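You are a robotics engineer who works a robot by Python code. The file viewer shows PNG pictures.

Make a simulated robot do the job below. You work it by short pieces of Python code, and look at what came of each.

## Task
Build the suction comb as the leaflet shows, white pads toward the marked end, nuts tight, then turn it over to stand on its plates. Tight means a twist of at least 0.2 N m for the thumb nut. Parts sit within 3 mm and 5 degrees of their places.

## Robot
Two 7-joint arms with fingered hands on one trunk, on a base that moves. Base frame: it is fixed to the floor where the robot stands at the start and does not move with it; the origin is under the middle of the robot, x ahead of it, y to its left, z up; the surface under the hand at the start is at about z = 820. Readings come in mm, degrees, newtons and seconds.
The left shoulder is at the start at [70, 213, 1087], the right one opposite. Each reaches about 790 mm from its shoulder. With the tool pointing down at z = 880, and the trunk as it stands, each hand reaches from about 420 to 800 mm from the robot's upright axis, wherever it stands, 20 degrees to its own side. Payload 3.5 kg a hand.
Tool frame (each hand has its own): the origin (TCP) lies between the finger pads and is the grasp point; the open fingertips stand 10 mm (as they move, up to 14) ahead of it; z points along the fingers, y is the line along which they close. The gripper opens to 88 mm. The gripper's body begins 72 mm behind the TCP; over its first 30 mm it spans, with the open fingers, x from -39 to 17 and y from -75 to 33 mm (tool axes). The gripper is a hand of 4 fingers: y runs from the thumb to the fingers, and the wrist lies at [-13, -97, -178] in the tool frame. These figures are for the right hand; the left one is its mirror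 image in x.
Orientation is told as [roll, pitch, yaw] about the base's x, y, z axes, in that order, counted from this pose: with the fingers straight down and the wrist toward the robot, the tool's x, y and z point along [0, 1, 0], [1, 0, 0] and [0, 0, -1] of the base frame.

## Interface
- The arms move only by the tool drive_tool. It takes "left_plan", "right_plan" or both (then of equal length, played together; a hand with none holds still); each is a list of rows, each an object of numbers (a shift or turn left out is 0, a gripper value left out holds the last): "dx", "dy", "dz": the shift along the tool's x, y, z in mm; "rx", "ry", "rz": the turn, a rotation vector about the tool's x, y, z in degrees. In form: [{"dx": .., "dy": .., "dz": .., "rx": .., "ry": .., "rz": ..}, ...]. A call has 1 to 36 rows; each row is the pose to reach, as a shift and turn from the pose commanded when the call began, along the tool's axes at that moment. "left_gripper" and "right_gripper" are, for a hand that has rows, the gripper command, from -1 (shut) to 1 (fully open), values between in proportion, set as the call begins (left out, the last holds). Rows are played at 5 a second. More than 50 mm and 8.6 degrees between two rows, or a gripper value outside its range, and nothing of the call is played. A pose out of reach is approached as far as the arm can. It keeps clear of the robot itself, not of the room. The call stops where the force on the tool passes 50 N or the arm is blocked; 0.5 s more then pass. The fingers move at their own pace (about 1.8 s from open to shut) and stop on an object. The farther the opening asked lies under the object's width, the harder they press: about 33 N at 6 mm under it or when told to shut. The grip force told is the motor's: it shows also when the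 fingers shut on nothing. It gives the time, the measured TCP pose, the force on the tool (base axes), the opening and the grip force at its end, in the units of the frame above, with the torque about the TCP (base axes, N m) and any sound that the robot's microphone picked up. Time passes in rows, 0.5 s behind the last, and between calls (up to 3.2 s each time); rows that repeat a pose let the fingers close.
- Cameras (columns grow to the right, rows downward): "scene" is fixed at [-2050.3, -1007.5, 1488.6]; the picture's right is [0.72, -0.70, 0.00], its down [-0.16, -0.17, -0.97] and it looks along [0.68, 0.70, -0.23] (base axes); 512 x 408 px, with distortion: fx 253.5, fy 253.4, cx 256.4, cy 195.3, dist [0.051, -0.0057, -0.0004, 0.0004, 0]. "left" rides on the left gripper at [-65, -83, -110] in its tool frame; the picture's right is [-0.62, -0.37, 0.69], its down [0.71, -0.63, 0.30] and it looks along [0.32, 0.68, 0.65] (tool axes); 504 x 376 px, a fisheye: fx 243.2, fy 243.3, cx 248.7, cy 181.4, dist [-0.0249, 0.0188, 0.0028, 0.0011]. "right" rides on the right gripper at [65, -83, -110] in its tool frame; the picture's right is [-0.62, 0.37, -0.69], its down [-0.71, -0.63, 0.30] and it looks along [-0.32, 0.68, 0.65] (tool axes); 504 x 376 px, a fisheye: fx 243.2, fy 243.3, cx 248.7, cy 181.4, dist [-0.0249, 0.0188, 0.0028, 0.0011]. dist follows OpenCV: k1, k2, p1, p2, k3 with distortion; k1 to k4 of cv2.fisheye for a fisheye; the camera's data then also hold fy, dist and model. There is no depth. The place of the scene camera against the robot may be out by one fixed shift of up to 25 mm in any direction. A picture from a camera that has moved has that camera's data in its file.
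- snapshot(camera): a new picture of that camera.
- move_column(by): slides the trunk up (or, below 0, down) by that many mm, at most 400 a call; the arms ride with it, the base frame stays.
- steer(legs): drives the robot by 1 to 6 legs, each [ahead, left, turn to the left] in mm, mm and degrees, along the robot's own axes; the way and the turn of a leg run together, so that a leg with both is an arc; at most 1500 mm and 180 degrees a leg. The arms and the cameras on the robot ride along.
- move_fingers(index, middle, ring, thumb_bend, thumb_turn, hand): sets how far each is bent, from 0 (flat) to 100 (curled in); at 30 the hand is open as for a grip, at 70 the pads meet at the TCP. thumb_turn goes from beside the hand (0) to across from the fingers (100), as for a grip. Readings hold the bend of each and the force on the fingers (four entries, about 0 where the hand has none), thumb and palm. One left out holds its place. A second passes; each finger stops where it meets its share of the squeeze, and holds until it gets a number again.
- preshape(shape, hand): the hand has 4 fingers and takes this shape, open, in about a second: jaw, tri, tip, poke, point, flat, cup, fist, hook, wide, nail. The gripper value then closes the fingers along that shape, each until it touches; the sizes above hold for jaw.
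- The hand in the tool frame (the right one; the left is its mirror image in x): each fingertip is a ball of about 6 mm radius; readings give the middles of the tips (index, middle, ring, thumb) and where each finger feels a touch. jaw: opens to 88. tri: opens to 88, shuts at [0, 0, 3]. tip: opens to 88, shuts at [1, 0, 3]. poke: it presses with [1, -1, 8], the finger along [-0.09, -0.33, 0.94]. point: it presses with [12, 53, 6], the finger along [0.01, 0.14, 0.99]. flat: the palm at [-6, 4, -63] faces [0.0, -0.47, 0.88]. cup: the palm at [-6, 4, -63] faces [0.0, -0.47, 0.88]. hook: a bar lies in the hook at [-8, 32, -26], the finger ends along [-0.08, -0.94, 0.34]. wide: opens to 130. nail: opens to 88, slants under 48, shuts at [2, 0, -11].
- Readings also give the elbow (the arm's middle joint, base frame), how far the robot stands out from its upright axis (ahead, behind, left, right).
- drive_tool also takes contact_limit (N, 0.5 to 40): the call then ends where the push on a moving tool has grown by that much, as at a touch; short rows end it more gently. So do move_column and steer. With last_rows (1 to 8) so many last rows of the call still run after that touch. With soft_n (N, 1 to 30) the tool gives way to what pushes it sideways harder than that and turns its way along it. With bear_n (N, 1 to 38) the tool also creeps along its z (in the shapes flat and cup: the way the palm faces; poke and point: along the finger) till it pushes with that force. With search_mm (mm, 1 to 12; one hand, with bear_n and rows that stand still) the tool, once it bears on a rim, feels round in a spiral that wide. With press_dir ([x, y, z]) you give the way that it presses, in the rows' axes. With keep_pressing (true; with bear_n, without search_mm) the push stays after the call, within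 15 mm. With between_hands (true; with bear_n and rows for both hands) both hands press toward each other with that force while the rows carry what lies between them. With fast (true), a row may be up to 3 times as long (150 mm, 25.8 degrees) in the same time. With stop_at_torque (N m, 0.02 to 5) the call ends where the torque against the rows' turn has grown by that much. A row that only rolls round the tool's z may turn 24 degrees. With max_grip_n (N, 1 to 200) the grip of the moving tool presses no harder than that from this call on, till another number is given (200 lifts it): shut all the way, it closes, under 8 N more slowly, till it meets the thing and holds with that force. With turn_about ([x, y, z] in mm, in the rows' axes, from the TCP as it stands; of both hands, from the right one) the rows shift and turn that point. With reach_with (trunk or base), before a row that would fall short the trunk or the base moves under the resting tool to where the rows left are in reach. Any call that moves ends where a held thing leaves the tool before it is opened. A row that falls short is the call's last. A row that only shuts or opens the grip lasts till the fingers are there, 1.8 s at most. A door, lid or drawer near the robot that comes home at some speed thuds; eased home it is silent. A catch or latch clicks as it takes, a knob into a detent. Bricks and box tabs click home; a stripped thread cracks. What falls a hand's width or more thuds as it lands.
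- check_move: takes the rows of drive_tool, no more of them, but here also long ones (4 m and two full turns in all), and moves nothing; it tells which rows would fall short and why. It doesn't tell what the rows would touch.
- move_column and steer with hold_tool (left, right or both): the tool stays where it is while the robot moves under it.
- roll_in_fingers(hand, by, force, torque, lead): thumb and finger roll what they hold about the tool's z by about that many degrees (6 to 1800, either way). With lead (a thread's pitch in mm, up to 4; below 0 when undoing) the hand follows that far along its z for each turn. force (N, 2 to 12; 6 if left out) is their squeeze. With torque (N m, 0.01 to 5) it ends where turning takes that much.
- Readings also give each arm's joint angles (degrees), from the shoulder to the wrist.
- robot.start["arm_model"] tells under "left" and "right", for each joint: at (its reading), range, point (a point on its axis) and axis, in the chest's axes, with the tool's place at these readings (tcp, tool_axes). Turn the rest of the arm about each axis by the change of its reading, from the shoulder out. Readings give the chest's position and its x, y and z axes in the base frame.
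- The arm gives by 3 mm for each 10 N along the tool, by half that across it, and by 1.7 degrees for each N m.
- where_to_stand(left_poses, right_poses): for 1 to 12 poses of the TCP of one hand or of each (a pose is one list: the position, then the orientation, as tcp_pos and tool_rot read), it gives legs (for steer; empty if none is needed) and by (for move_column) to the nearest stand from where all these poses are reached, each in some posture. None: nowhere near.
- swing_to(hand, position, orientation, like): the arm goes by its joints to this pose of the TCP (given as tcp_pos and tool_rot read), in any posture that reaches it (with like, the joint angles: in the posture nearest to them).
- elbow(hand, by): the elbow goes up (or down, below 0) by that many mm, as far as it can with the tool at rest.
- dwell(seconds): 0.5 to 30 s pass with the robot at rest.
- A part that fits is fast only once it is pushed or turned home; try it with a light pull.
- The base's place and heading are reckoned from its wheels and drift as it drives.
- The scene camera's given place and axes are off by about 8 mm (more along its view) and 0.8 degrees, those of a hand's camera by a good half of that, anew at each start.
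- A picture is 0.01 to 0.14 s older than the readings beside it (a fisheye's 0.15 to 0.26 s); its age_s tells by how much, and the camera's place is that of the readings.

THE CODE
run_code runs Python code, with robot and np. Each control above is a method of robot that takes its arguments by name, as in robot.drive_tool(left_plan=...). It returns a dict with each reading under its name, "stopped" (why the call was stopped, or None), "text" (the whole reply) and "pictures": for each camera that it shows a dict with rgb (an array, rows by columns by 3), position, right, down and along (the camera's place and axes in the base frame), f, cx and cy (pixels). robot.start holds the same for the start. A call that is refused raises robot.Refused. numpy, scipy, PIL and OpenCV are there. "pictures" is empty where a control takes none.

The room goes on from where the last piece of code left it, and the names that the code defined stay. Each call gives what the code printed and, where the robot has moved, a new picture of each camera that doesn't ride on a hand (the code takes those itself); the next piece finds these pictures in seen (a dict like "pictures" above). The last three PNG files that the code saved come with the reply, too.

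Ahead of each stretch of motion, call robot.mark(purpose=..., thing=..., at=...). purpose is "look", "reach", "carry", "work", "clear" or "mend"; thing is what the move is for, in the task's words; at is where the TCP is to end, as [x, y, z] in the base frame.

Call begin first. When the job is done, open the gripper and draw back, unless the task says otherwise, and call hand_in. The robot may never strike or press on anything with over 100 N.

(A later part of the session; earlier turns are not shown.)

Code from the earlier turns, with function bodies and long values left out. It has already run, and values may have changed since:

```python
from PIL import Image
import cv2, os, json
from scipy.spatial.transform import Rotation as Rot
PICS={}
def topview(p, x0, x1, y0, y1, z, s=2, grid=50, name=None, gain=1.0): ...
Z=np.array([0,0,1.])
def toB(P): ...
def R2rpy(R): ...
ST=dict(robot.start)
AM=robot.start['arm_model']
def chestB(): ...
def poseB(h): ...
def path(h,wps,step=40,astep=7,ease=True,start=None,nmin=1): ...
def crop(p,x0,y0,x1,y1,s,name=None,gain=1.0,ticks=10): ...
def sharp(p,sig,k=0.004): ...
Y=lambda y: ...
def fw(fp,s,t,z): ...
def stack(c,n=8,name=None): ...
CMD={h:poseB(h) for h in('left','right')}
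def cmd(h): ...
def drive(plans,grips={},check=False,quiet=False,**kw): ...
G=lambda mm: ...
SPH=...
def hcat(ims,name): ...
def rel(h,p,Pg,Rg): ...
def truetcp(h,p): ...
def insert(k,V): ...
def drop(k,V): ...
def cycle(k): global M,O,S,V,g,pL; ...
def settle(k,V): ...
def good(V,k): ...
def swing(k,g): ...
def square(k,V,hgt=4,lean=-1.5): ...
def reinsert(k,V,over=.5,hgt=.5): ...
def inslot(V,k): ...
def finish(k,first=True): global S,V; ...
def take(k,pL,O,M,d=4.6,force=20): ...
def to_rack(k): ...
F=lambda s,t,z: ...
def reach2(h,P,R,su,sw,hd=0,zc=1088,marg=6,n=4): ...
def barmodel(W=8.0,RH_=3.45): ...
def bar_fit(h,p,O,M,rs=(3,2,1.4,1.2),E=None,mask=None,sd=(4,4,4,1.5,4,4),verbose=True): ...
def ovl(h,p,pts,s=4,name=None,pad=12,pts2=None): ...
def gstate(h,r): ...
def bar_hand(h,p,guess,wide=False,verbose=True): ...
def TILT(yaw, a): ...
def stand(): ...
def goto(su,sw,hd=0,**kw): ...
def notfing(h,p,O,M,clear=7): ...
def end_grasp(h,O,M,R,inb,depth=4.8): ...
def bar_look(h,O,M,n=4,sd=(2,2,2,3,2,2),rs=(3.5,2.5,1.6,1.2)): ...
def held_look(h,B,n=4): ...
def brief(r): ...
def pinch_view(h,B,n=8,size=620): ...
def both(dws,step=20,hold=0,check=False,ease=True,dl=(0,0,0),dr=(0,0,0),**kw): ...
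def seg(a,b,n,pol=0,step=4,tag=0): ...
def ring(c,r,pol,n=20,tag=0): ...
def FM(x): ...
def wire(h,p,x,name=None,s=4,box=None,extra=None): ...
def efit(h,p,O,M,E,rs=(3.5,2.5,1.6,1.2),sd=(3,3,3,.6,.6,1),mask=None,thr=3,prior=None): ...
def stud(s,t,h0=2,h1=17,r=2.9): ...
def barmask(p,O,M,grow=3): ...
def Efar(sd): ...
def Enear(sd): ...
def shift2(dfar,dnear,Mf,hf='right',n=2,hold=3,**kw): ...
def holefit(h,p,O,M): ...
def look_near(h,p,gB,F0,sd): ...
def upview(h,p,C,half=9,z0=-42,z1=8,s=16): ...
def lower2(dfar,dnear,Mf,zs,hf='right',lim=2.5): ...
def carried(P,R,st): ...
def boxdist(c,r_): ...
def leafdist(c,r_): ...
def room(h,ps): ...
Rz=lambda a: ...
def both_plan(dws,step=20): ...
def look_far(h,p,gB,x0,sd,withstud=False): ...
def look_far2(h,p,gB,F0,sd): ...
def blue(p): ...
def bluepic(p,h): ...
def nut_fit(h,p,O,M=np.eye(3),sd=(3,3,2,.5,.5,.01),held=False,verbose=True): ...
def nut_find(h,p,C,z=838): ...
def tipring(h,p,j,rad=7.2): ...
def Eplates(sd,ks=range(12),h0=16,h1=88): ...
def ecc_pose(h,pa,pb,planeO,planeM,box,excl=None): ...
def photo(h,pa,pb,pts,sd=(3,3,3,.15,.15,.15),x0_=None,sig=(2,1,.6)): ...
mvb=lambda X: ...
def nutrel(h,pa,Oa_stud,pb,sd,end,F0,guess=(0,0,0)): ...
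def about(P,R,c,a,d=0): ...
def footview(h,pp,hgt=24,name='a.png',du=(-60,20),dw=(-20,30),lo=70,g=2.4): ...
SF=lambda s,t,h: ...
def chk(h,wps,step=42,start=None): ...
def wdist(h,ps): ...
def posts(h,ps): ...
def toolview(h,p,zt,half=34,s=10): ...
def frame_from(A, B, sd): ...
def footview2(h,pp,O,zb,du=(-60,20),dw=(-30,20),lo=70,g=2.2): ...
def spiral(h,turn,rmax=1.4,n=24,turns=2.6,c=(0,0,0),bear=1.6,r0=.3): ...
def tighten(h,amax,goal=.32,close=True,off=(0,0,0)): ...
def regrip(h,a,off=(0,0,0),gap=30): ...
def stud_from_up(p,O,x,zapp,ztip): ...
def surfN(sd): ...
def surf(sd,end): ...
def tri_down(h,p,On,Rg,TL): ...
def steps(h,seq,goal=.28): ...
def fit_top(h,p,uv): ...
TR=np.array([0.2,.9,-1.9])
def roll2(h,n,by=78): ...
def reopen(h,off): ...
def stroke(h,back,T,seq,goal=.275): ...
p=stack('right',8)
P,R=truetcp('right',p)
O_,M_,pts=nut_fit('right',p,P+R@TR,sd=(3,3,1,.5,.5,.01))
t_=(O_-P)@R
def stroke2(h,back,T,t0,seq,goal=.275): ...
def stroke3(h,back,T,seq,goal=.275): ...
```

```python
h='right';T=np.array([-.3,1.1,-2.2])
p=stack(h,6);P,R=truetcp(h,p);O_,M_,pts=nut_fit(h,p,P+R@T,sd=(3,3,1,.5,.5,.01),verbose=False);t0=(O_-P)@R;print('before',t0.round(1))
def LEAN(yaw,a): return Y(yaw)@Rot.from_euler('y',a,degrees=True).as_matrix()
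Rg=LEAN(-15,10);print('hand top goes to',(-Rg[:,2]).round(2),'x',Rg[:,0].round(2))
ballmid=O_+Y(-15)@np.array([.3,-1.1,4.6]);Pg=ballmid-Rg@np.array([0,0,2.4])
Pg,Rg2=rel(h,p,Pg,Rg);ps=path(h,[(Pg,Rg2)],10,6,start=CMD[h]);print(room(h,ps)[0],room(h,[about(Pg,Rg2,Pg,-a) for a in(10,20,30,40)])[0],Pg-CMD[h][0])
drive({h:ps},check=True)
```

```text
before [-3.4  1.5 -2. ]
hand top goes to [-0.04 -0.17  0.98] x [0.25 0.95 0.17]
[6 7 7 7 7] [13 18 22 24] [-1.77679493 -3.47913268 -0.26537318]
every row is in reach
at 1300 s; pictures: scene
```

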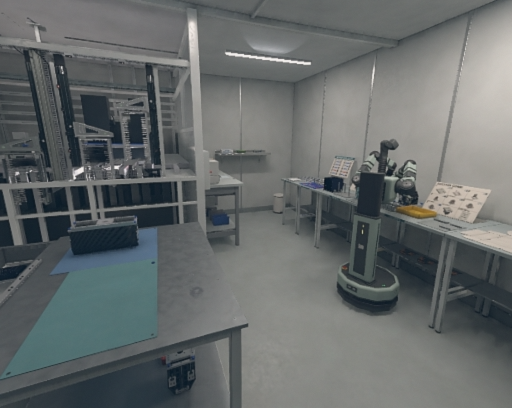

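```python
r=drive({h:ps+[ps[-1]]*3},contact_limit=4,quiet=True);gstate(h,r)
T2=np.array([-.3,1.0,2.4])
def mid(h):
    p=stack(h,6);P,R=truetcp(h,p);O_,M_,pts=nut_fit(h,p,P+R@T2+4.5*Z,sd=(3,3,1,.5,.5,.01),verbose=False);t_=(O_-4.5*Z-P)@R;print('mid in tool',t_.round(1));return t_,p
t_,p=mid(h)
if abs(t_[0]-T2[0])>.8 or abs(t_[1]-T2[1])>1.3 or abs(t_[2]-T2[2])>1.3:
    Pc,Rc=cmd(h);r=drive({h:[(Pc+Rc@((t_-T2)*.8),Rc)]*3},quiet=True);t_,p=mid(h)
Pc,Rc=cmd(h);r=drive({h:[(Pc,Rc)]*4},{h:G(8)},max_grip_n=10,quiet=True);gstate(h,r);print((toB(r[h+'_mean force'])@Rc).round(1))
t_,p=mid(h);hcat([toolview(h,p,3)],'b.png')
```

```text
None 0.0 [0.0, 0.0, 0.1, 0.1, 0.0, 0.0] touch None tips [[-0.4, 22.6, 3.9], [-7.0, -3.1, -39.9], [-19.9, -6.0, -47.2], [0.2, -22.4, 3.3]] [-0.01, 0.54, -0.13] [ 0.01 -0.02  0.  ] 1302.1
mid in tool [2.1 1.9 3.3]
mid in tool [1.2 1.1 2.3]
None 10.0 [7.3, 0.0, 0.0, 0.1, 8.4, 0.1] touch [[0.0, 11.6, 2.3], None, None, [1.2, -11.2, 2.0]] tips [[1.0, 15.0, 3.3], [-7.1, -3.1, -47.9], [-21.0, -5.6, -53.0], [0.3, -15.1, 2.1]] [-0.48, 0.34, 0.09] [-0.    0.01  0.05] 1304.4
[-0.  -0.6 -0.1]
mid in tool [0.9 1.9 2.2]
at 1304 s; pictures: scene, b.png
```

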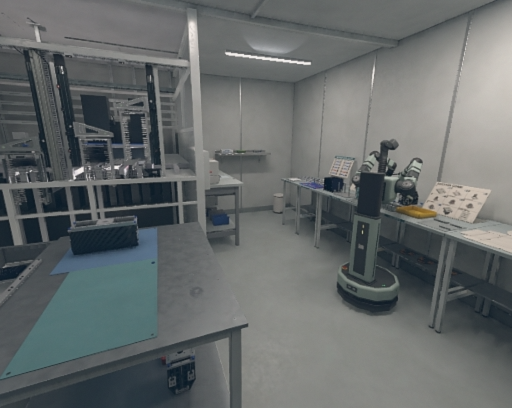

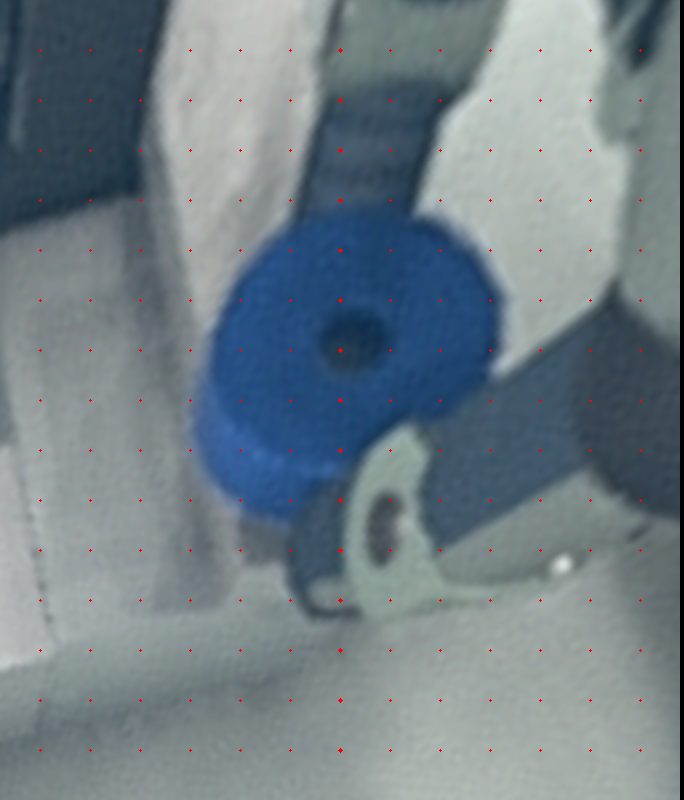

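```python
Pc,Rc=cmd(h);r=drive({h:[(Pc,Rc)]*3},{h:G(8)},max_grip_n=28,quiet=True);gstate(h,r)
for a in(6,4,4,4,4,4,4,4):
    Pc,Rc=cmd(h);Ft=toB(r[h+'_wrist_force'])@Rc;dx=float(np.clip(-.3*Ft[0],-1.2,1.2)) if abs(Ft[0])>2 else 0
    r=drive({h:[about(Pc,Rc,Pc+Rc@[0,0,2.4],-x,Rc[:,0]*dx) for x in np.arange(2,a+.1,2)]},quiet=True);Ft=toB(r[h+'_wrist_force'])@Rc;T_=toB(r[h+'_torque'])[2]
    print('dx',round(dx,1),'F tool',Ft.round(1),'T',round(T_,2),r[h+'_fingertips'][0],r[h+'_fingertips'][3],r[h+'_finger forces'],r.get(h+'_touch'))
    if T_>=.28 or np.hypot(*Ft[:2])>7.5: break
pg=stack(h,3);Pc,Rc=cmd(h);r=drive({h:[(Pc,Rc)]*3},{h:G(32)},quiet=True);print(R2rpy(Rc));hcat([toolview(h,pg,3)],'b.png')
```

```text
None 28.1 [24.0, 0.0, 0.1, 0.0, 25.3, 0.0] touch [[1.2, 11.8, 3.1], None, None, [0.3, -11.9, 2.3]] tips [[0.8, 14.3, 2.6], [-7.0, -1.7, -48.8], [-21.2, -4.3, -54.9], [-0.7, -14.9, 1.4]] [-1.37, 0.79, -0.08] [0.05 0.03 0.03] 1305.2
dx 0 F tool [ 0.8 -1.5  0.1] T 0.09 [0.8, 14.3, 2.6] [-3.9, -15.4, 1.8] [25.3, 0.1, 0.0, 0.1, 26.3, 0.0] [[0.8, 11.8, 3.3], None, None, [-2.3, -11.8, 1.7]]
dx 0 F tool [ 0.5 -2.2  0.3] T 0.14 [2.4, 15.1, 3.4] [-3.9, -15.4, 1.8] [26.2, 0.1, 0.1, 0.1, 27.4, 0.0] [[0.9, 11.7, 2.9], None, None, [-1.7, -11.8, 1.7]]
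dx 0 F tool [0.3 0.2 0.7] T 0.19 [2.4, 15.1, 3.4] [-3.5, -14.9, 1.8] [28.2, 0.0, 0.1, 0.1, 27.7, 0.0] [[1.1, 12.8, 2.8], None, None, [-3.0, -12.3, 1.9]]
dx 0 F tool [-6.4 -4.1 -0.6] T 0.1 [0.4, 11.7, 2.4] [1.3, -14.1, 2.3] [21.0, 0.0, 0.0, 0.1, 25.5, 0.1] [[1.1, 9.9, 2.2], None, None, [3.8, -10.7, 2.3]]
[  9.36133064  -0.0001212  -33.11152556]
at 1311 s; pictures: scene, b.png
```

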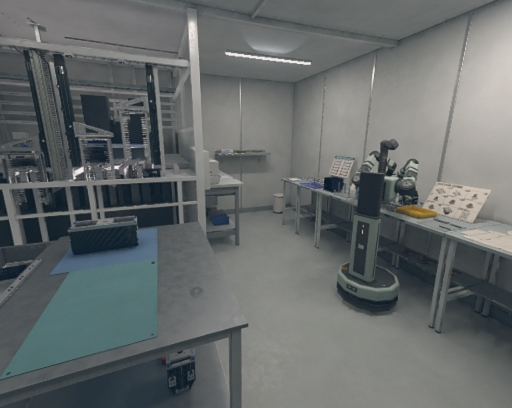

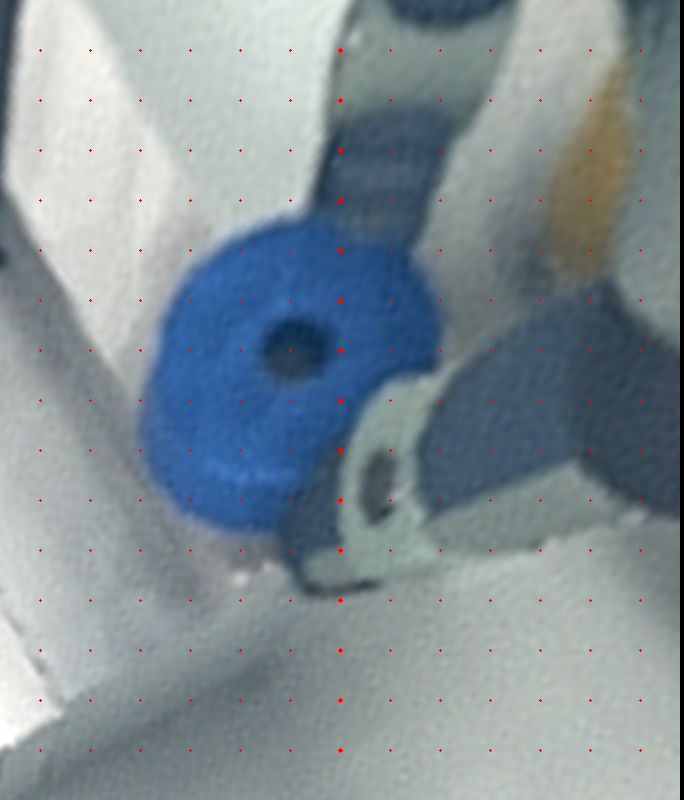

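```python
T2=np.array([-.5,1.2,2.2]);t_,p=mid(h)
Pc,Rc=cmd(h);dd=Rc@((t_-T2)*[.7,.8,.8]);r=drive({h:[about(Pc,Rc,Pc,12*x,dd*x) for x in(.3,.7,1,1,1,1)]},quiet=True);print(R2rpy(cmd(h)[1]))
for it in range(3):
    t_,p=mid(h)
    if abs(t_[0]-T2[0])<.5 and abs(t_[1]-T2[1])<1.2 and abs(t_[2]-T2[2])<1.2 or it==2: break
    Pc,Rc=cmd(h);r=drive({h:[(Pc+Rc@((t_-T2)*[.9,.8,.8]),Rc)]*3},quiet=True)
Pc,Rc=cmd(h);r=drive({h:[(Pc,Rc)]*4},{h:G(8)},max_grip_n=10,quiet=True);gstate(h,r);t_,p=mid(h)
```

```text
mid in tool [-0.1 -1.9  3.4]
[  9.30959743  -0.01273729 -21.20665861]
mid in tool [0.6 1.4 2.7]
mid in tool [0.7 1.  1.8]
mid in tool [-1.6  2.3  2.5]
None 10.1 [7.7, 0.0, 0.1, 0.1, 5.2, 0.0] touch [[2.1, 12.3, 3.0], None, None, [1.9, -7.2, 0.7]] tips [[-0.3, 15.6, 3.6], [-6.4, -3.3, -49.1], [-20.6, -4.5, -54.6], [0.0, -11.7, 0.9]] [0.9, -2.43, 0.1] [-0.01 -0.01  0.  ] 1315.2
mid in tool [ 0.2 -0.   1.6]
at 1315 s; pictures: scene
```

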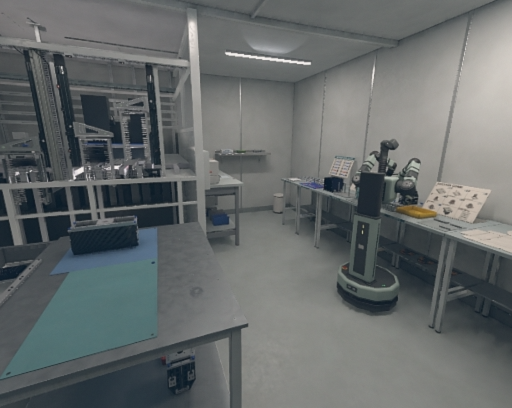

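```python
p=stack(h,10);hcat([toolview(h,p,3),crop(sharp(p,.7),180,170,300,290,6.5,gain=1.4,ticks=20)],'b.png')
print(ST['right_bend'],ST['right_opening'])
```

```text
[62.0, 100.0, 100.0, 62.0, 100.0] 19.8
at 1315 s; pictures: b.png
```

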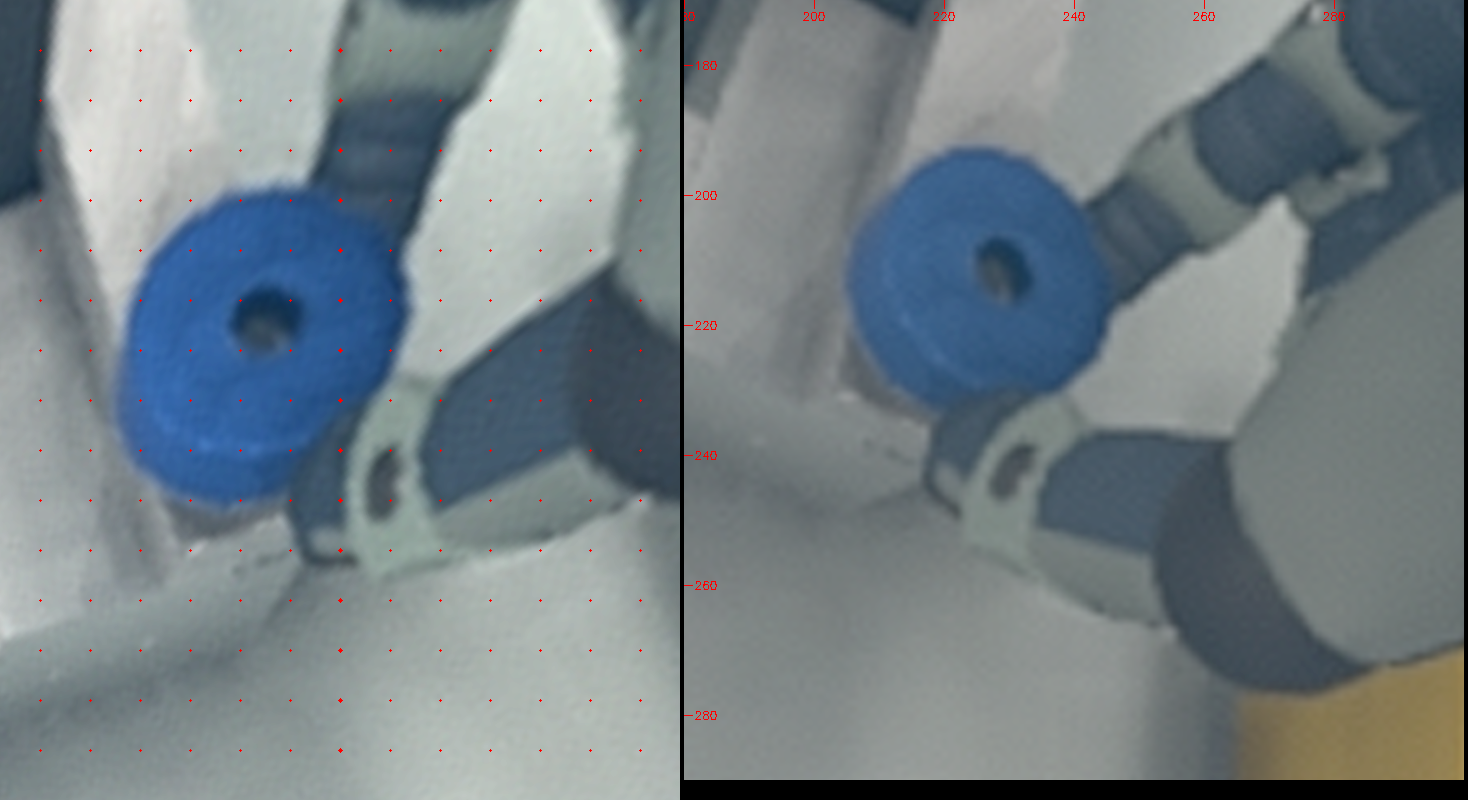

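```python
def mid(h,show_=False):
    p=stack(h,6);P,R=truetcp(h,p);O0=nut_find(h,p,P,(P+R@T2)[2]+4.5);O_,M_,pts=nut_fit(h,p,O0,sd=(3,3,1,.5,.5,.01),verbose=True);t_=(O_-4.5*Z-P)@R;print('mid in tool',t_.round(1))
    if show_: ovl(h,p,pts,7,'a.png',25)
    return t_,p
t_,p=mid(h,True)
Pc,Rc=cmd(h);dd=Rc@((t_-T2)*[.9,.8,.8]);print(dd)
r=drive({h:[(Pc+dd*x,Rc) for x in(0,0,.3,.7,1,1,1,1)]},{h:G(33)},quiet=True)
t_,p=mid(h,True)
```

```text
nut [729.9  21.2 866.7] tilt [-0.3  0.2] {0: (24, -0.25), 1: (28, 0.07), 2: (16, -0.36)}
mid in tool [8.8 4.7 3.4]
[5.70706143 6.79988899 0.45894069]
nut [729.1  20.7 865.7] tilt [-0.7 -0.1] {0: (24, -0.06), 1: (28, 0.1), 2: (4, -0.72)}
mid in tool [-0.8  3.9  2.1]
at 1318 s; pictures: scene, a.png
```

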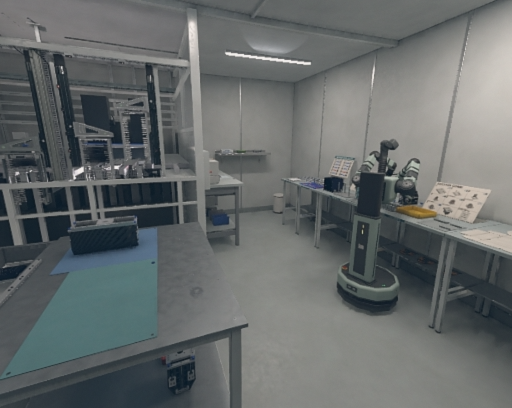

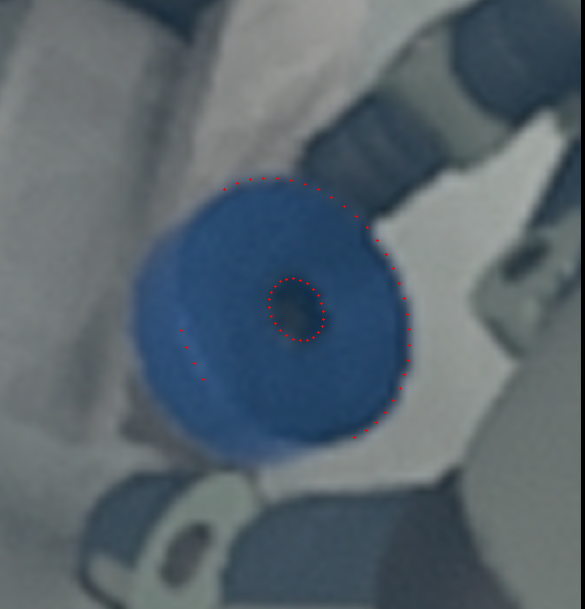

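```python
Pc,Rc=cmd(h);r=drive({h:[(Pc+Rc@np.array([-.1,2.4,0]),Rc)]*3},quiet=True);t_,p=mid(h)
if abs(t_[0]-T2[0])>.7:
    Pc,Rc=cmd(h);r=drive({h:[(Pc+Rc@((t_-T2)*[.8,.5,0]),Rc)]*3},quiet=True);t_,p=mid(h)
Pc,Rc=cmd(h);r=drive({h:[(Pc,Rc)]*4},{h:G(8)},max_grip_n=10,quiet=True);gstate(h,r);t_,p=mid(h,True)
```

```text
nut [730.9  20.8 867.2] tilt [-0.2 -1.7] {0: (24, -0.14), 1: (28, 0.02), 2: (1, 1.06)}
mid in tool [-1.2  2.7  2.3]
None 10.2 [8.9, 0.1, 0.1, 0.1, 9.0, 0.0] touch [[0.2, 11.9, 2.9], None, None, [1.0, -13.1, 2.3]] tips [[0.4, 14.6, 2.4], [-7.3, -2.7, -48.2], [-20.1, -4.8, -54.9], [-0.2, -16.7, 2.4]] [0.12, -0.27, -0.07] [-0.03  0.04  0.01] 1320.3
nut [729.7  22.  867.3] tilt [-0.  -0.3] {0: (24, -0.2), 1: (26, 0.1), 2: (6, -0.53)}
mid in tool [-0.2  1.3  1.9]
at 1320 s; pictures: scene, a.png
```

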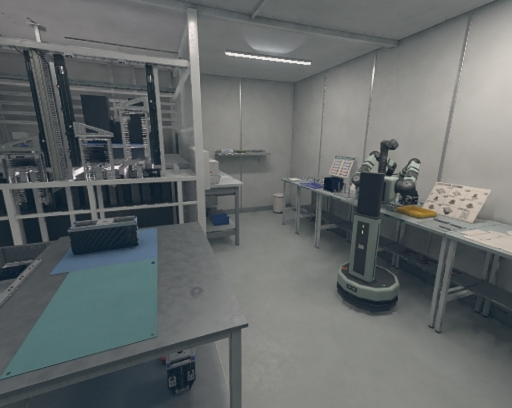

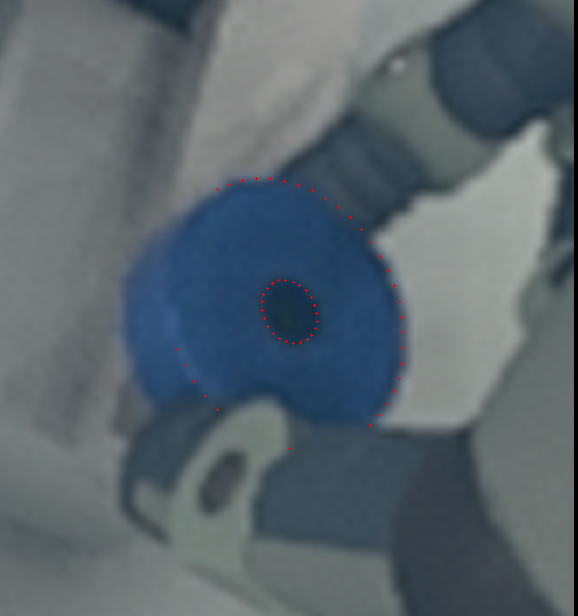

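```python
Pc,Rc=cmd(h);r=drive({h:[(Pc,Rc)]*3},{h:G(6)},max_grip_n=36,quiet=True);gstate(h,r)
def rep(r):
    Ft=toB(r[h+'_wrist_force'])@cmd(h)[1];T_=toB(r[h+'_torque'])[2];print(r['stopped'],'F tool',Ft.round(1),'T',round(T_,2),R2rpy(poseB(h)[1]).round(0),r[h+'_fingertips'][0],r[h+'_fingertips'][3],r[h+'_finger forces'],r.get(h+'_touch'));return Ft,T_
Ft,T_=rep(r)
if np.hypot(*Ft[:2])<5:
    Pc,Rc=cmd(h);r=drive({h:[about(Pc,Rc,Pc+Rc@[0,0,2.4],-x) for x in np.arange(3,28,3)]},stop_at_torque=float(np.clip(.25-T_,.15,.3)),contact_limit=6,quiet=True);Ft,T_=rep(r)
    for it in range(2):
        if T_>=.27 or np.hypot(*Ft[:2])>4.5: break
        Pc,Rc=cmd(h);r=drive({h:[about(Pc,Rc,Pc+Rc@[0,0,2.4],-x) for x in(2,3.5)]},quiet=True);Ft,T_=rep(r)
Pc,Rc=cmd(h);r=drive({h:[(Pc,Rc)]*3},{h:G(33)},quiet=True);t_,p=mid(h,True)
```

```text
None 32.9 [28.6, 0.0, 0.0, 0.0, 29.7, 0.1] touch [[-1.3, 12.5, 2.1], None, None, [0.0, -12.1, 2.4]] tips [[0.4, 14.6, 2.4], [-6.1, -2.3, -49.5], [-20.9, -4.2, -54.9], [-1.3, -14.4, 2.9]] [-0.62, 0.31, -0.05] [0.01 0.02 0.09] 1321.2
None F tool [-0.6 -1.9 -0.3] T 0.09 [ 10.   0. -21.] [0.4, 14.6, 2.4] [-1.3, -14.4, 2.9] [28.6, 0.0, 0.0, 0.0, 29.7, 0.1] [[-1.3, 12.5, 2.1], None, None, [0.0, -12.1, 2.4]]
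stopped in row 6 (right hand): the torque grew by the amount asked; the commanded pose is now the measured one F tool [ 1.4 -0.  -0.7] T 0.23 [  9.   0. -34.] [0.4, 14.6, 2.4] [-3.3, -14.9, 0.9] [34.0, 0.1, 0.0, 0.0, 33.7, 0.0] [[0.1, 12.5, 2.4], None, None, [-2.7, -11.7, 1.8]]
None F tool [-1.5 -1.8 -0.1] T 0.34 [  9.   0. -38.] [0.4, 14.6, 2.4] [-3.0, -13.8, 2.4] [33.5, 0.0, 0.0, 0.0, 35.5, 0.1] [[0.3, 12.4, 3.3], None, None, [-2.7, -11.3, 2.0]]
nut [729.7  20.  865.6] tilt [-0.1 -0.5] {0: (24, -0.17), 1: (28, 0.04), 2: (2, -0.05)}
mid in tool [-2.   2.6  2.4]
at 1326 s; pictures: scene, a.png
```

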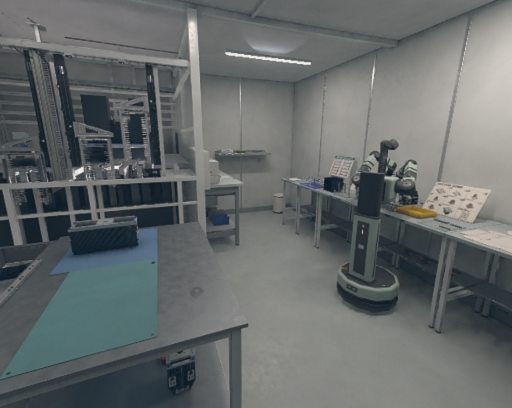

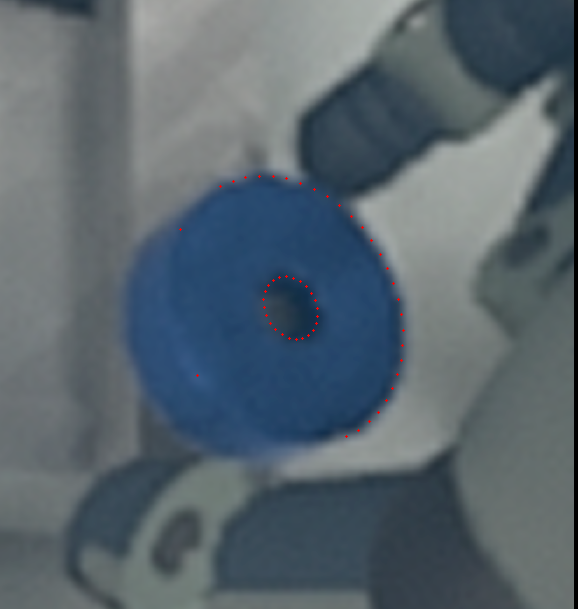

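```python
pl=stack('left',10,'map_l');print(truetcp('left',pl)[0])
hcat([topview(sharp(pl,.4),560,1120,60,520,819.5,2,40,gain=1.3)],'a.png')
pr=stack('right',8,'map_r');hcat([crop(sharp(pr,.7),0,0,503,375,2,gain=1.3,ticks=0)],'b.png')
hcat([topview(sharp(PICS['combE'],.4),560,1120,-200,260,819.5,2,40,gain=1.3)],'c.png')
```

```text
[ 735.49932272  273.97952267 1016.4391699 ]
at 1326 s; pictures: a.png, b.png, c.png
```

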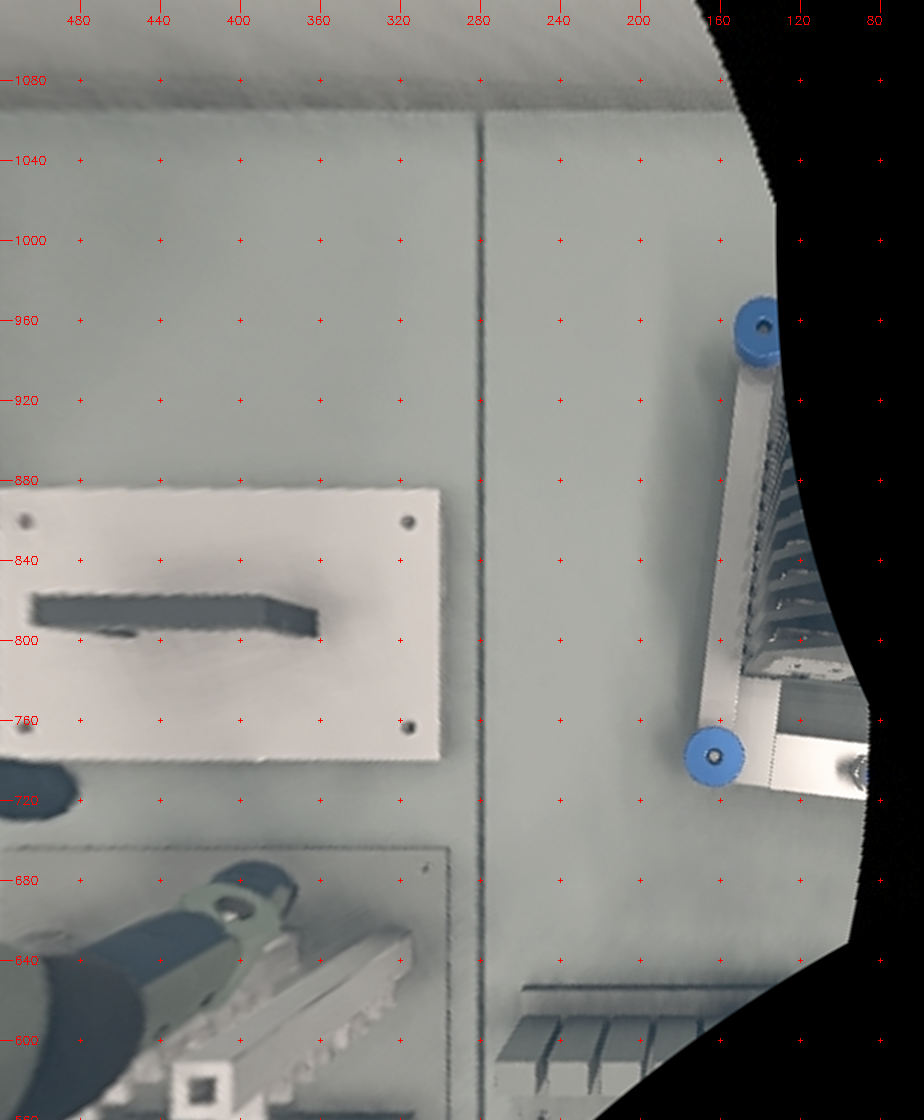

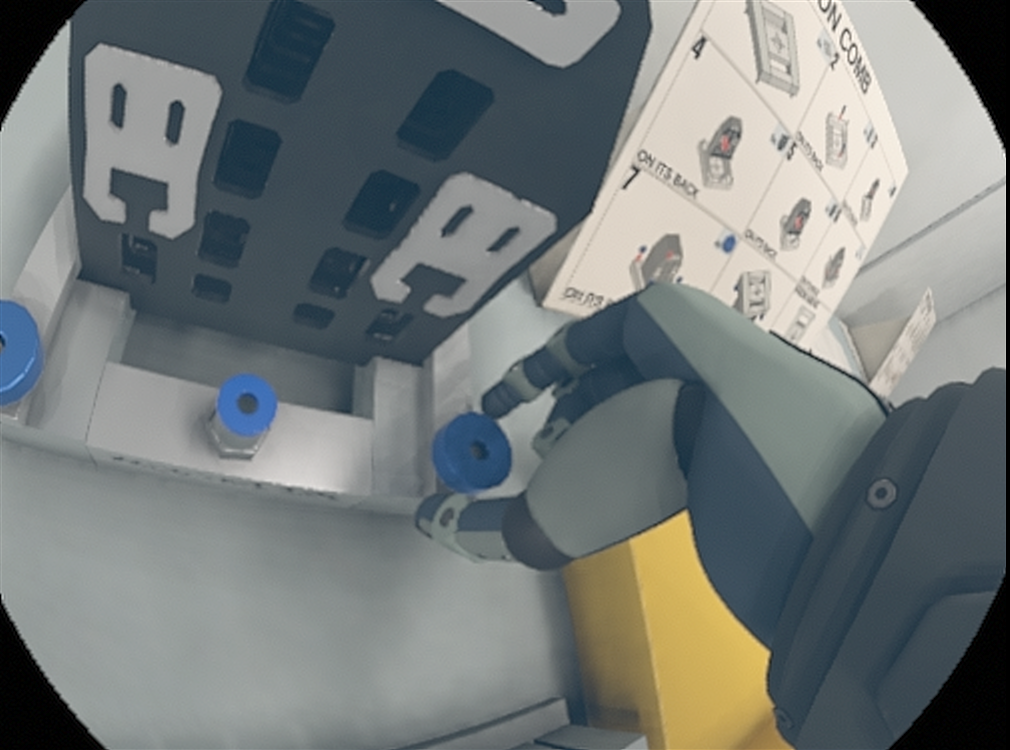

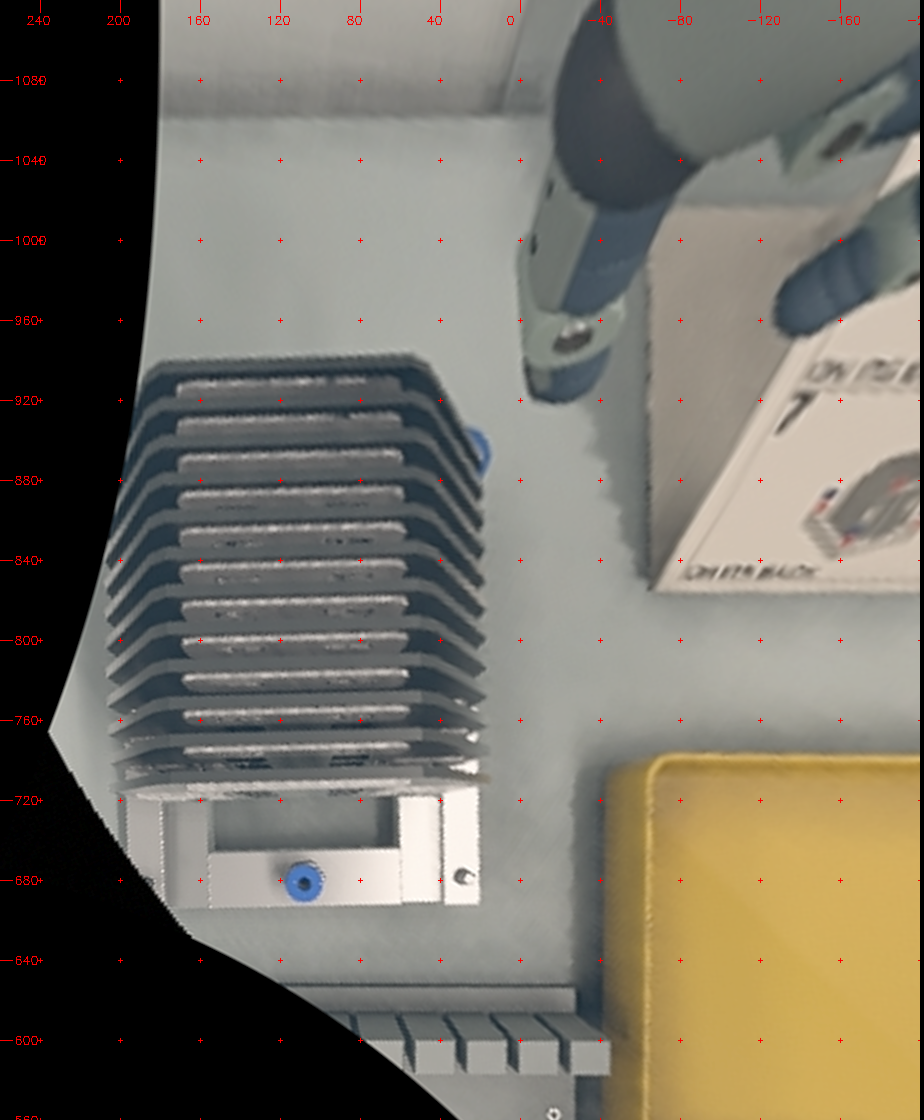

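```python
pl=stack('left',6,'t0_l');pr=stack('right',6,'t0_r');ps=stack('scene',6,'t0_s')
Image.fromarray(np.hstack([cv2.resize(pl['rgb'].astype(np.uint8),None,fx=1.6,fy=1.6,interpolation=cv2.INTER_CUBIC),cv2.resize(pr['rgb'].astype(np.uint8),None,fx=1.6,fy=1.6,interpolation=cv2.INTER_CUBIC)])).save('a.png')
Image.fromarray(cv2.resize(ps['rgb'].astype(np.uint8),None,fx=2.4,fy=2.4,interpolation=cv2.INTER_CUBIC)).save('b.png')
```

```text
at 1326 s; pictures: a.png, b.png
```

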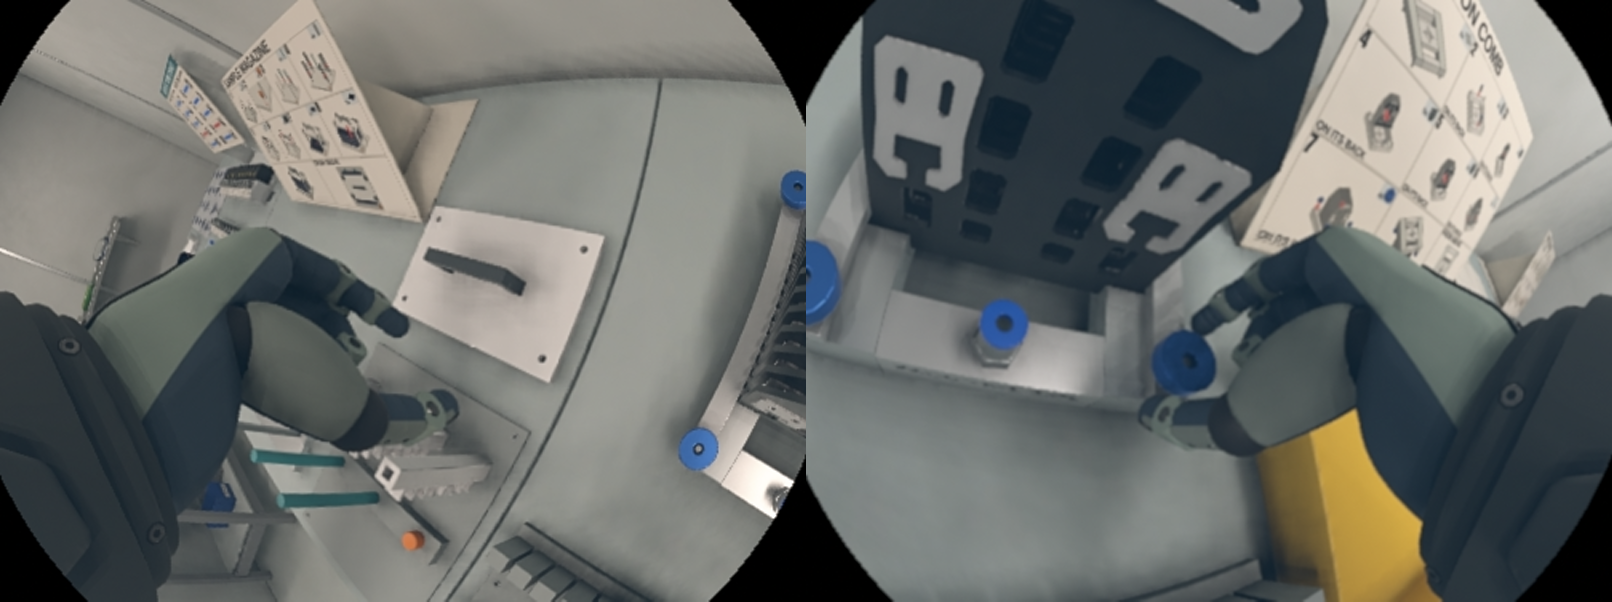

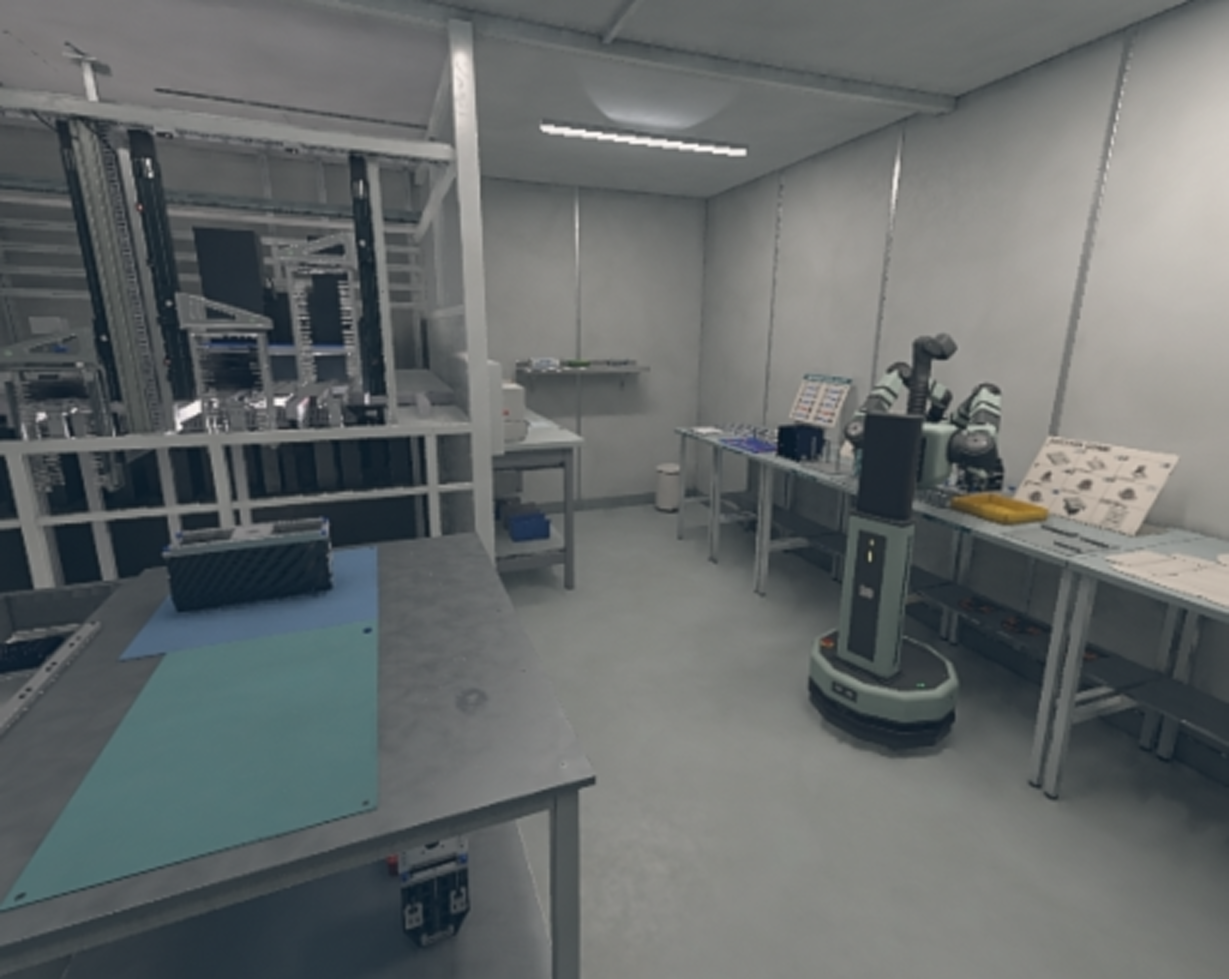

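```python
print(list(PICS.keys())[-30:])
print([k for k in PICS if 'leaf' in k or 'lf' in k])
a=topview(pl,600,1060,-120,380,819.1+44,1.7,50);b=topview(pr,600,1060,-120,380,819.1+44,1.7,50)
Image.fromarray(np.hstack([a,b])).save('a.png')
print(SPH.round(0))
```

```text
['r_barhov', 'l_barhov', 'r_bar2done', 'l_bar2done', 'nut1_hover', 'nut1_over', 'nut1_touch', 'nuts_rest', 'combE', 'nut2_hover', 'nut2_over', 'after_shove', 'after_shove2', 'after_shove3', 'slip2', 'comb_after2', 'nut3_hover', 'standS_l', 'standS_r', 'nut3_over', 'after_roll3', 'nut4_hover', 'nut4_over', 'after_roll4', 'after_roll4_l', 'map_l', 'map_r', 't0_l', 't0_r', 't0_s']
[]
[[   0.    0.    0.   14.]
 [ -10.   25.  -15.   22.]
 [ -10.   30.  -45.   28.]
 [   0.  -25.  -30.   16.]
 [ -10.  -20.  -85.   42.]
 [ -12.  -60. -125.   42.]
 [ -13.  -97. -178.   48.]
 [  70.  -93. -120.   26.]
 [  35.  -75. -120.   16.]]
at 1326 s; pictures: a.png
```

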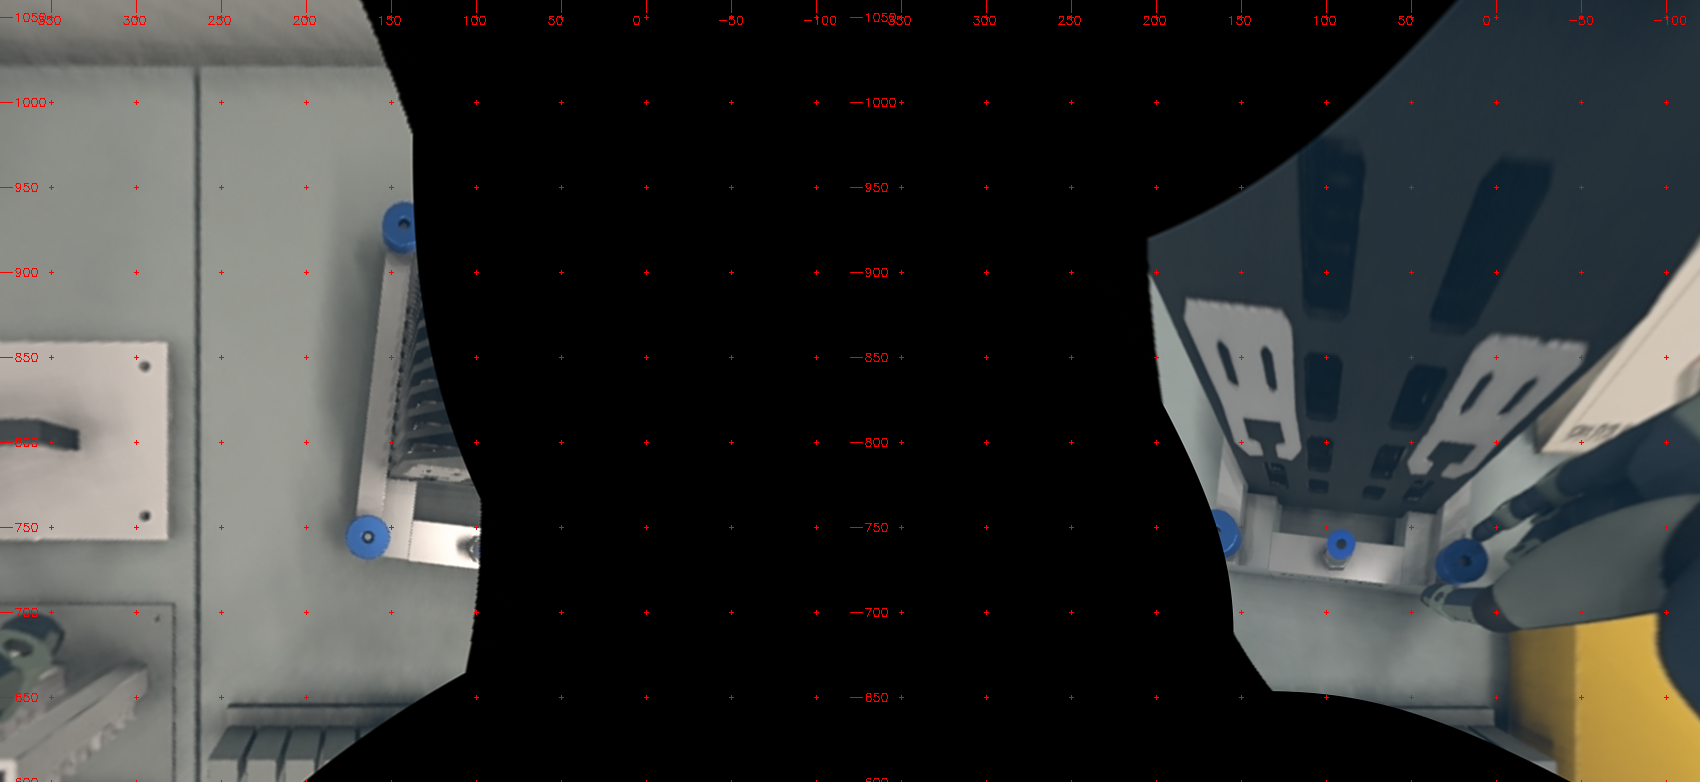

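```python
ZB=819.1
FP=np.array([822.6,81.3,-6.5])   # F()/boxdist use FP+(2.5,0) for the box
C0=np.array([825.1,81.3,-6.5])
def dragsim(x,sb,pts,rho=114.):
    x=np.array(x,float);out=[x.copy()];Fs=[]
    for a,b in zip(pts[:-1],pts[1:]):
        n=int(np.linalg.norm(np.subtract(b,a)))+1;v=np.subtract(b,a)/n
        for i in range(n):
            r=fw(x,sb[0],sb[1],0)[:2]-x[:2];rp=np.array([-r[1],r[0]])
            f=np.linalg.solve(np.eye(2)+np.outer(rp,rp)/rho**2,v);om=rp@f/rho**2
            x[:2]+=f;x[2]+=np.degrees(om)
        f=f/np.sqrt(f@f+(rp@f/rho)**2)*11;Fs.append((round(np.linalg.norm(f),1),round(np.degrees(np.arctan2(f[1],f[0]))-x[2])))
        out.append(x.copy())
    return np.array(out),Fs
N0=fw(C0,-90,-73,0)[:2];print(N0)
for pts in ([N0,(700,40),(678,80),(668,130),(668,170)],[N0,(705,55),(686,100),(678,145),(678,186)],[N0,(690,25),(665,55),(655,100),(655,150),(662,185)]):
  for rho in (114,95):
    xs,Fs=dragsim(C0,(-90,-73),pts,rho);print(rho,xs[-1].round(1),Fs)
    cs=np.array([[fw(x,s,t,0)[:2] for s,t in((-105,-86),(-105,86),(105,86),(105,-86))] for x in xs]);print('   min u',cs[:,:,0].min().round(),'max w',cs[:,:,1].max().round(),cs[-1].round().tolist())
print(ST['right_fingertips'],ST['left_fingertips'],ST.get('right_bend'),[k for k in ST if 'right' in k])
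print(AM['left']['range'],AM['right']['range']);print(ST['left_joint angles'],ST['right_joint angles'])
print(cmd('right')[0],R2rpy(cmd('right')[1]),chestB())
```

```text
[727.41469838  18.95754377]
114 [782.5 151.  -48.5] [(np.float64(9.0), 176), (np.float64(8.2), 158), (np.float64(8.0), 150), (np.float64(7.9), 148)]
   min u 648.0 max w 287.0 [[648.0, 173.0], [777.0, 287.0], [916.0, 129.0], [788.0, 15.0]]
95 [779.4 137.3 -55.4] [(np.float64(8.9), 183), (np.float64(8.0), 169), (np.float64(7.8), 164), (np.float64(7.8), 165)]
   min u 648.0 max w 273.0 [[649.0, 175.0], [791.0, 273.0], [910.0, 100.0], [768.0, 2.0]]
114 [791.6 162.2 -50.9] [(np.float64(7.9), 148), (np.float64(8.1), 154), (np.float64(8.0), 152), (np.float64(8.0), 152)]
   min u 658.0 max w 298.0 [[659.0, 189.0], [792.0, 298.0], [925.0, 135.0], [791.0, 27.0]]
95 [787.7 148.  -58.2] [(np.float64(7.4), 156), (np.float64(7.9), 166), (np.float64(7.9), 167), (np.float64(8.1), 170)]
   min u 658.0 max w 283.0 [[659.0, 192.0], [805.0, 283.0], [916.0, 104.0], [770.0, 13.0]]
114 [773.7 153.5 -54.8] [(np.float64(10.4), -160), (np.float64(8.7), 169), (np.float64(7.8), 143), (np.float64(7.8), 143), (np.float64(7.8), 138)]
   min u 635.0 max w 289.0 [[643.0, 190.0], [784.0, 289.0], [904.0, 117.0], [764.0, 18.0]]
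95 [768.2 138.  -63. ] [(np.float64(10.4), -156), (np.float64(8.6), 178), (np.float64(7.4), 155), (np.float64(7.6), 160), (np.float64(7.5), 158)]
   min u 635.0 max w 271.0 [[644.0, 192.0], [797.0, 271.0], [893.0, 84.0], [739.0, 5.0]]
[[0.3, 21.8, 3.1], [-5.9, -3.5, -39.2], [-20.8, -6.4, -47.4], [0.1, -23.9, 1.5]] [[0.1, 22.1, 4.5], [6.8, -2.6, -39.6], [20.7, -5.6, -47.4], [-0.1, -23.1, 2.4]] [54.0, 93.0, 96.0, 54.0, 100.0] ['right_tcp_pos', 'right_tool_rot', 'right_wrist_force', 'right_torque', 'right_opening', 'right_finger_force', 'right_shape', 'right_bend', 'right_finger forces', 'right_fingertips', 'right_joint angles', 'right_elbow', "right joints allow a turn about the tool's z of", 'right_mean force', 'right_touch', 'the right tool went since the first touch', 'stopped in row 6 (right hand)', 'stopped in row 4 (right hand)', 'stopped in row 5 (right hand)', 'stopped in row 9 (right hand)', 'stopped in row 14 (right hand)']
[[-66.0, 170.0], [-23.0, 147.0], [-147.0, 147.0], [2.0, 144.0], [-84.0, 84.0], [-115.0, 115.0], [-172.0, 172.0]] [[-66.0, 170.0], [-23.0, 147.0], [-147.0, 147.0], [2.0, 144.0], [-84.0, 84.0], [-115.0, 115.0], [-172.0, 172.0]]
[147.1, -4.3, 27.5, 92.8, 53.2, -27.0, 33.2] [130.3, -13.2, 44.4, 109.4, 63.9, -7.4, 78.5]
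[730.59046311  21.80696426 864.7       ] [  9.38135426   0.0437479  -38.0124907 ] (array([ 262.46464907,  -52.53530231, 1096.        ]), array([[ 0.95081272, -0.3096506 ,  0.00292273],
       [ 0.3096506 ,  0.95081272,  0.00130678],
       [-0.0032    , -0.0003    ,  1.        ]]))
at 1326 s; pictures: none, as the robot has not moved
```

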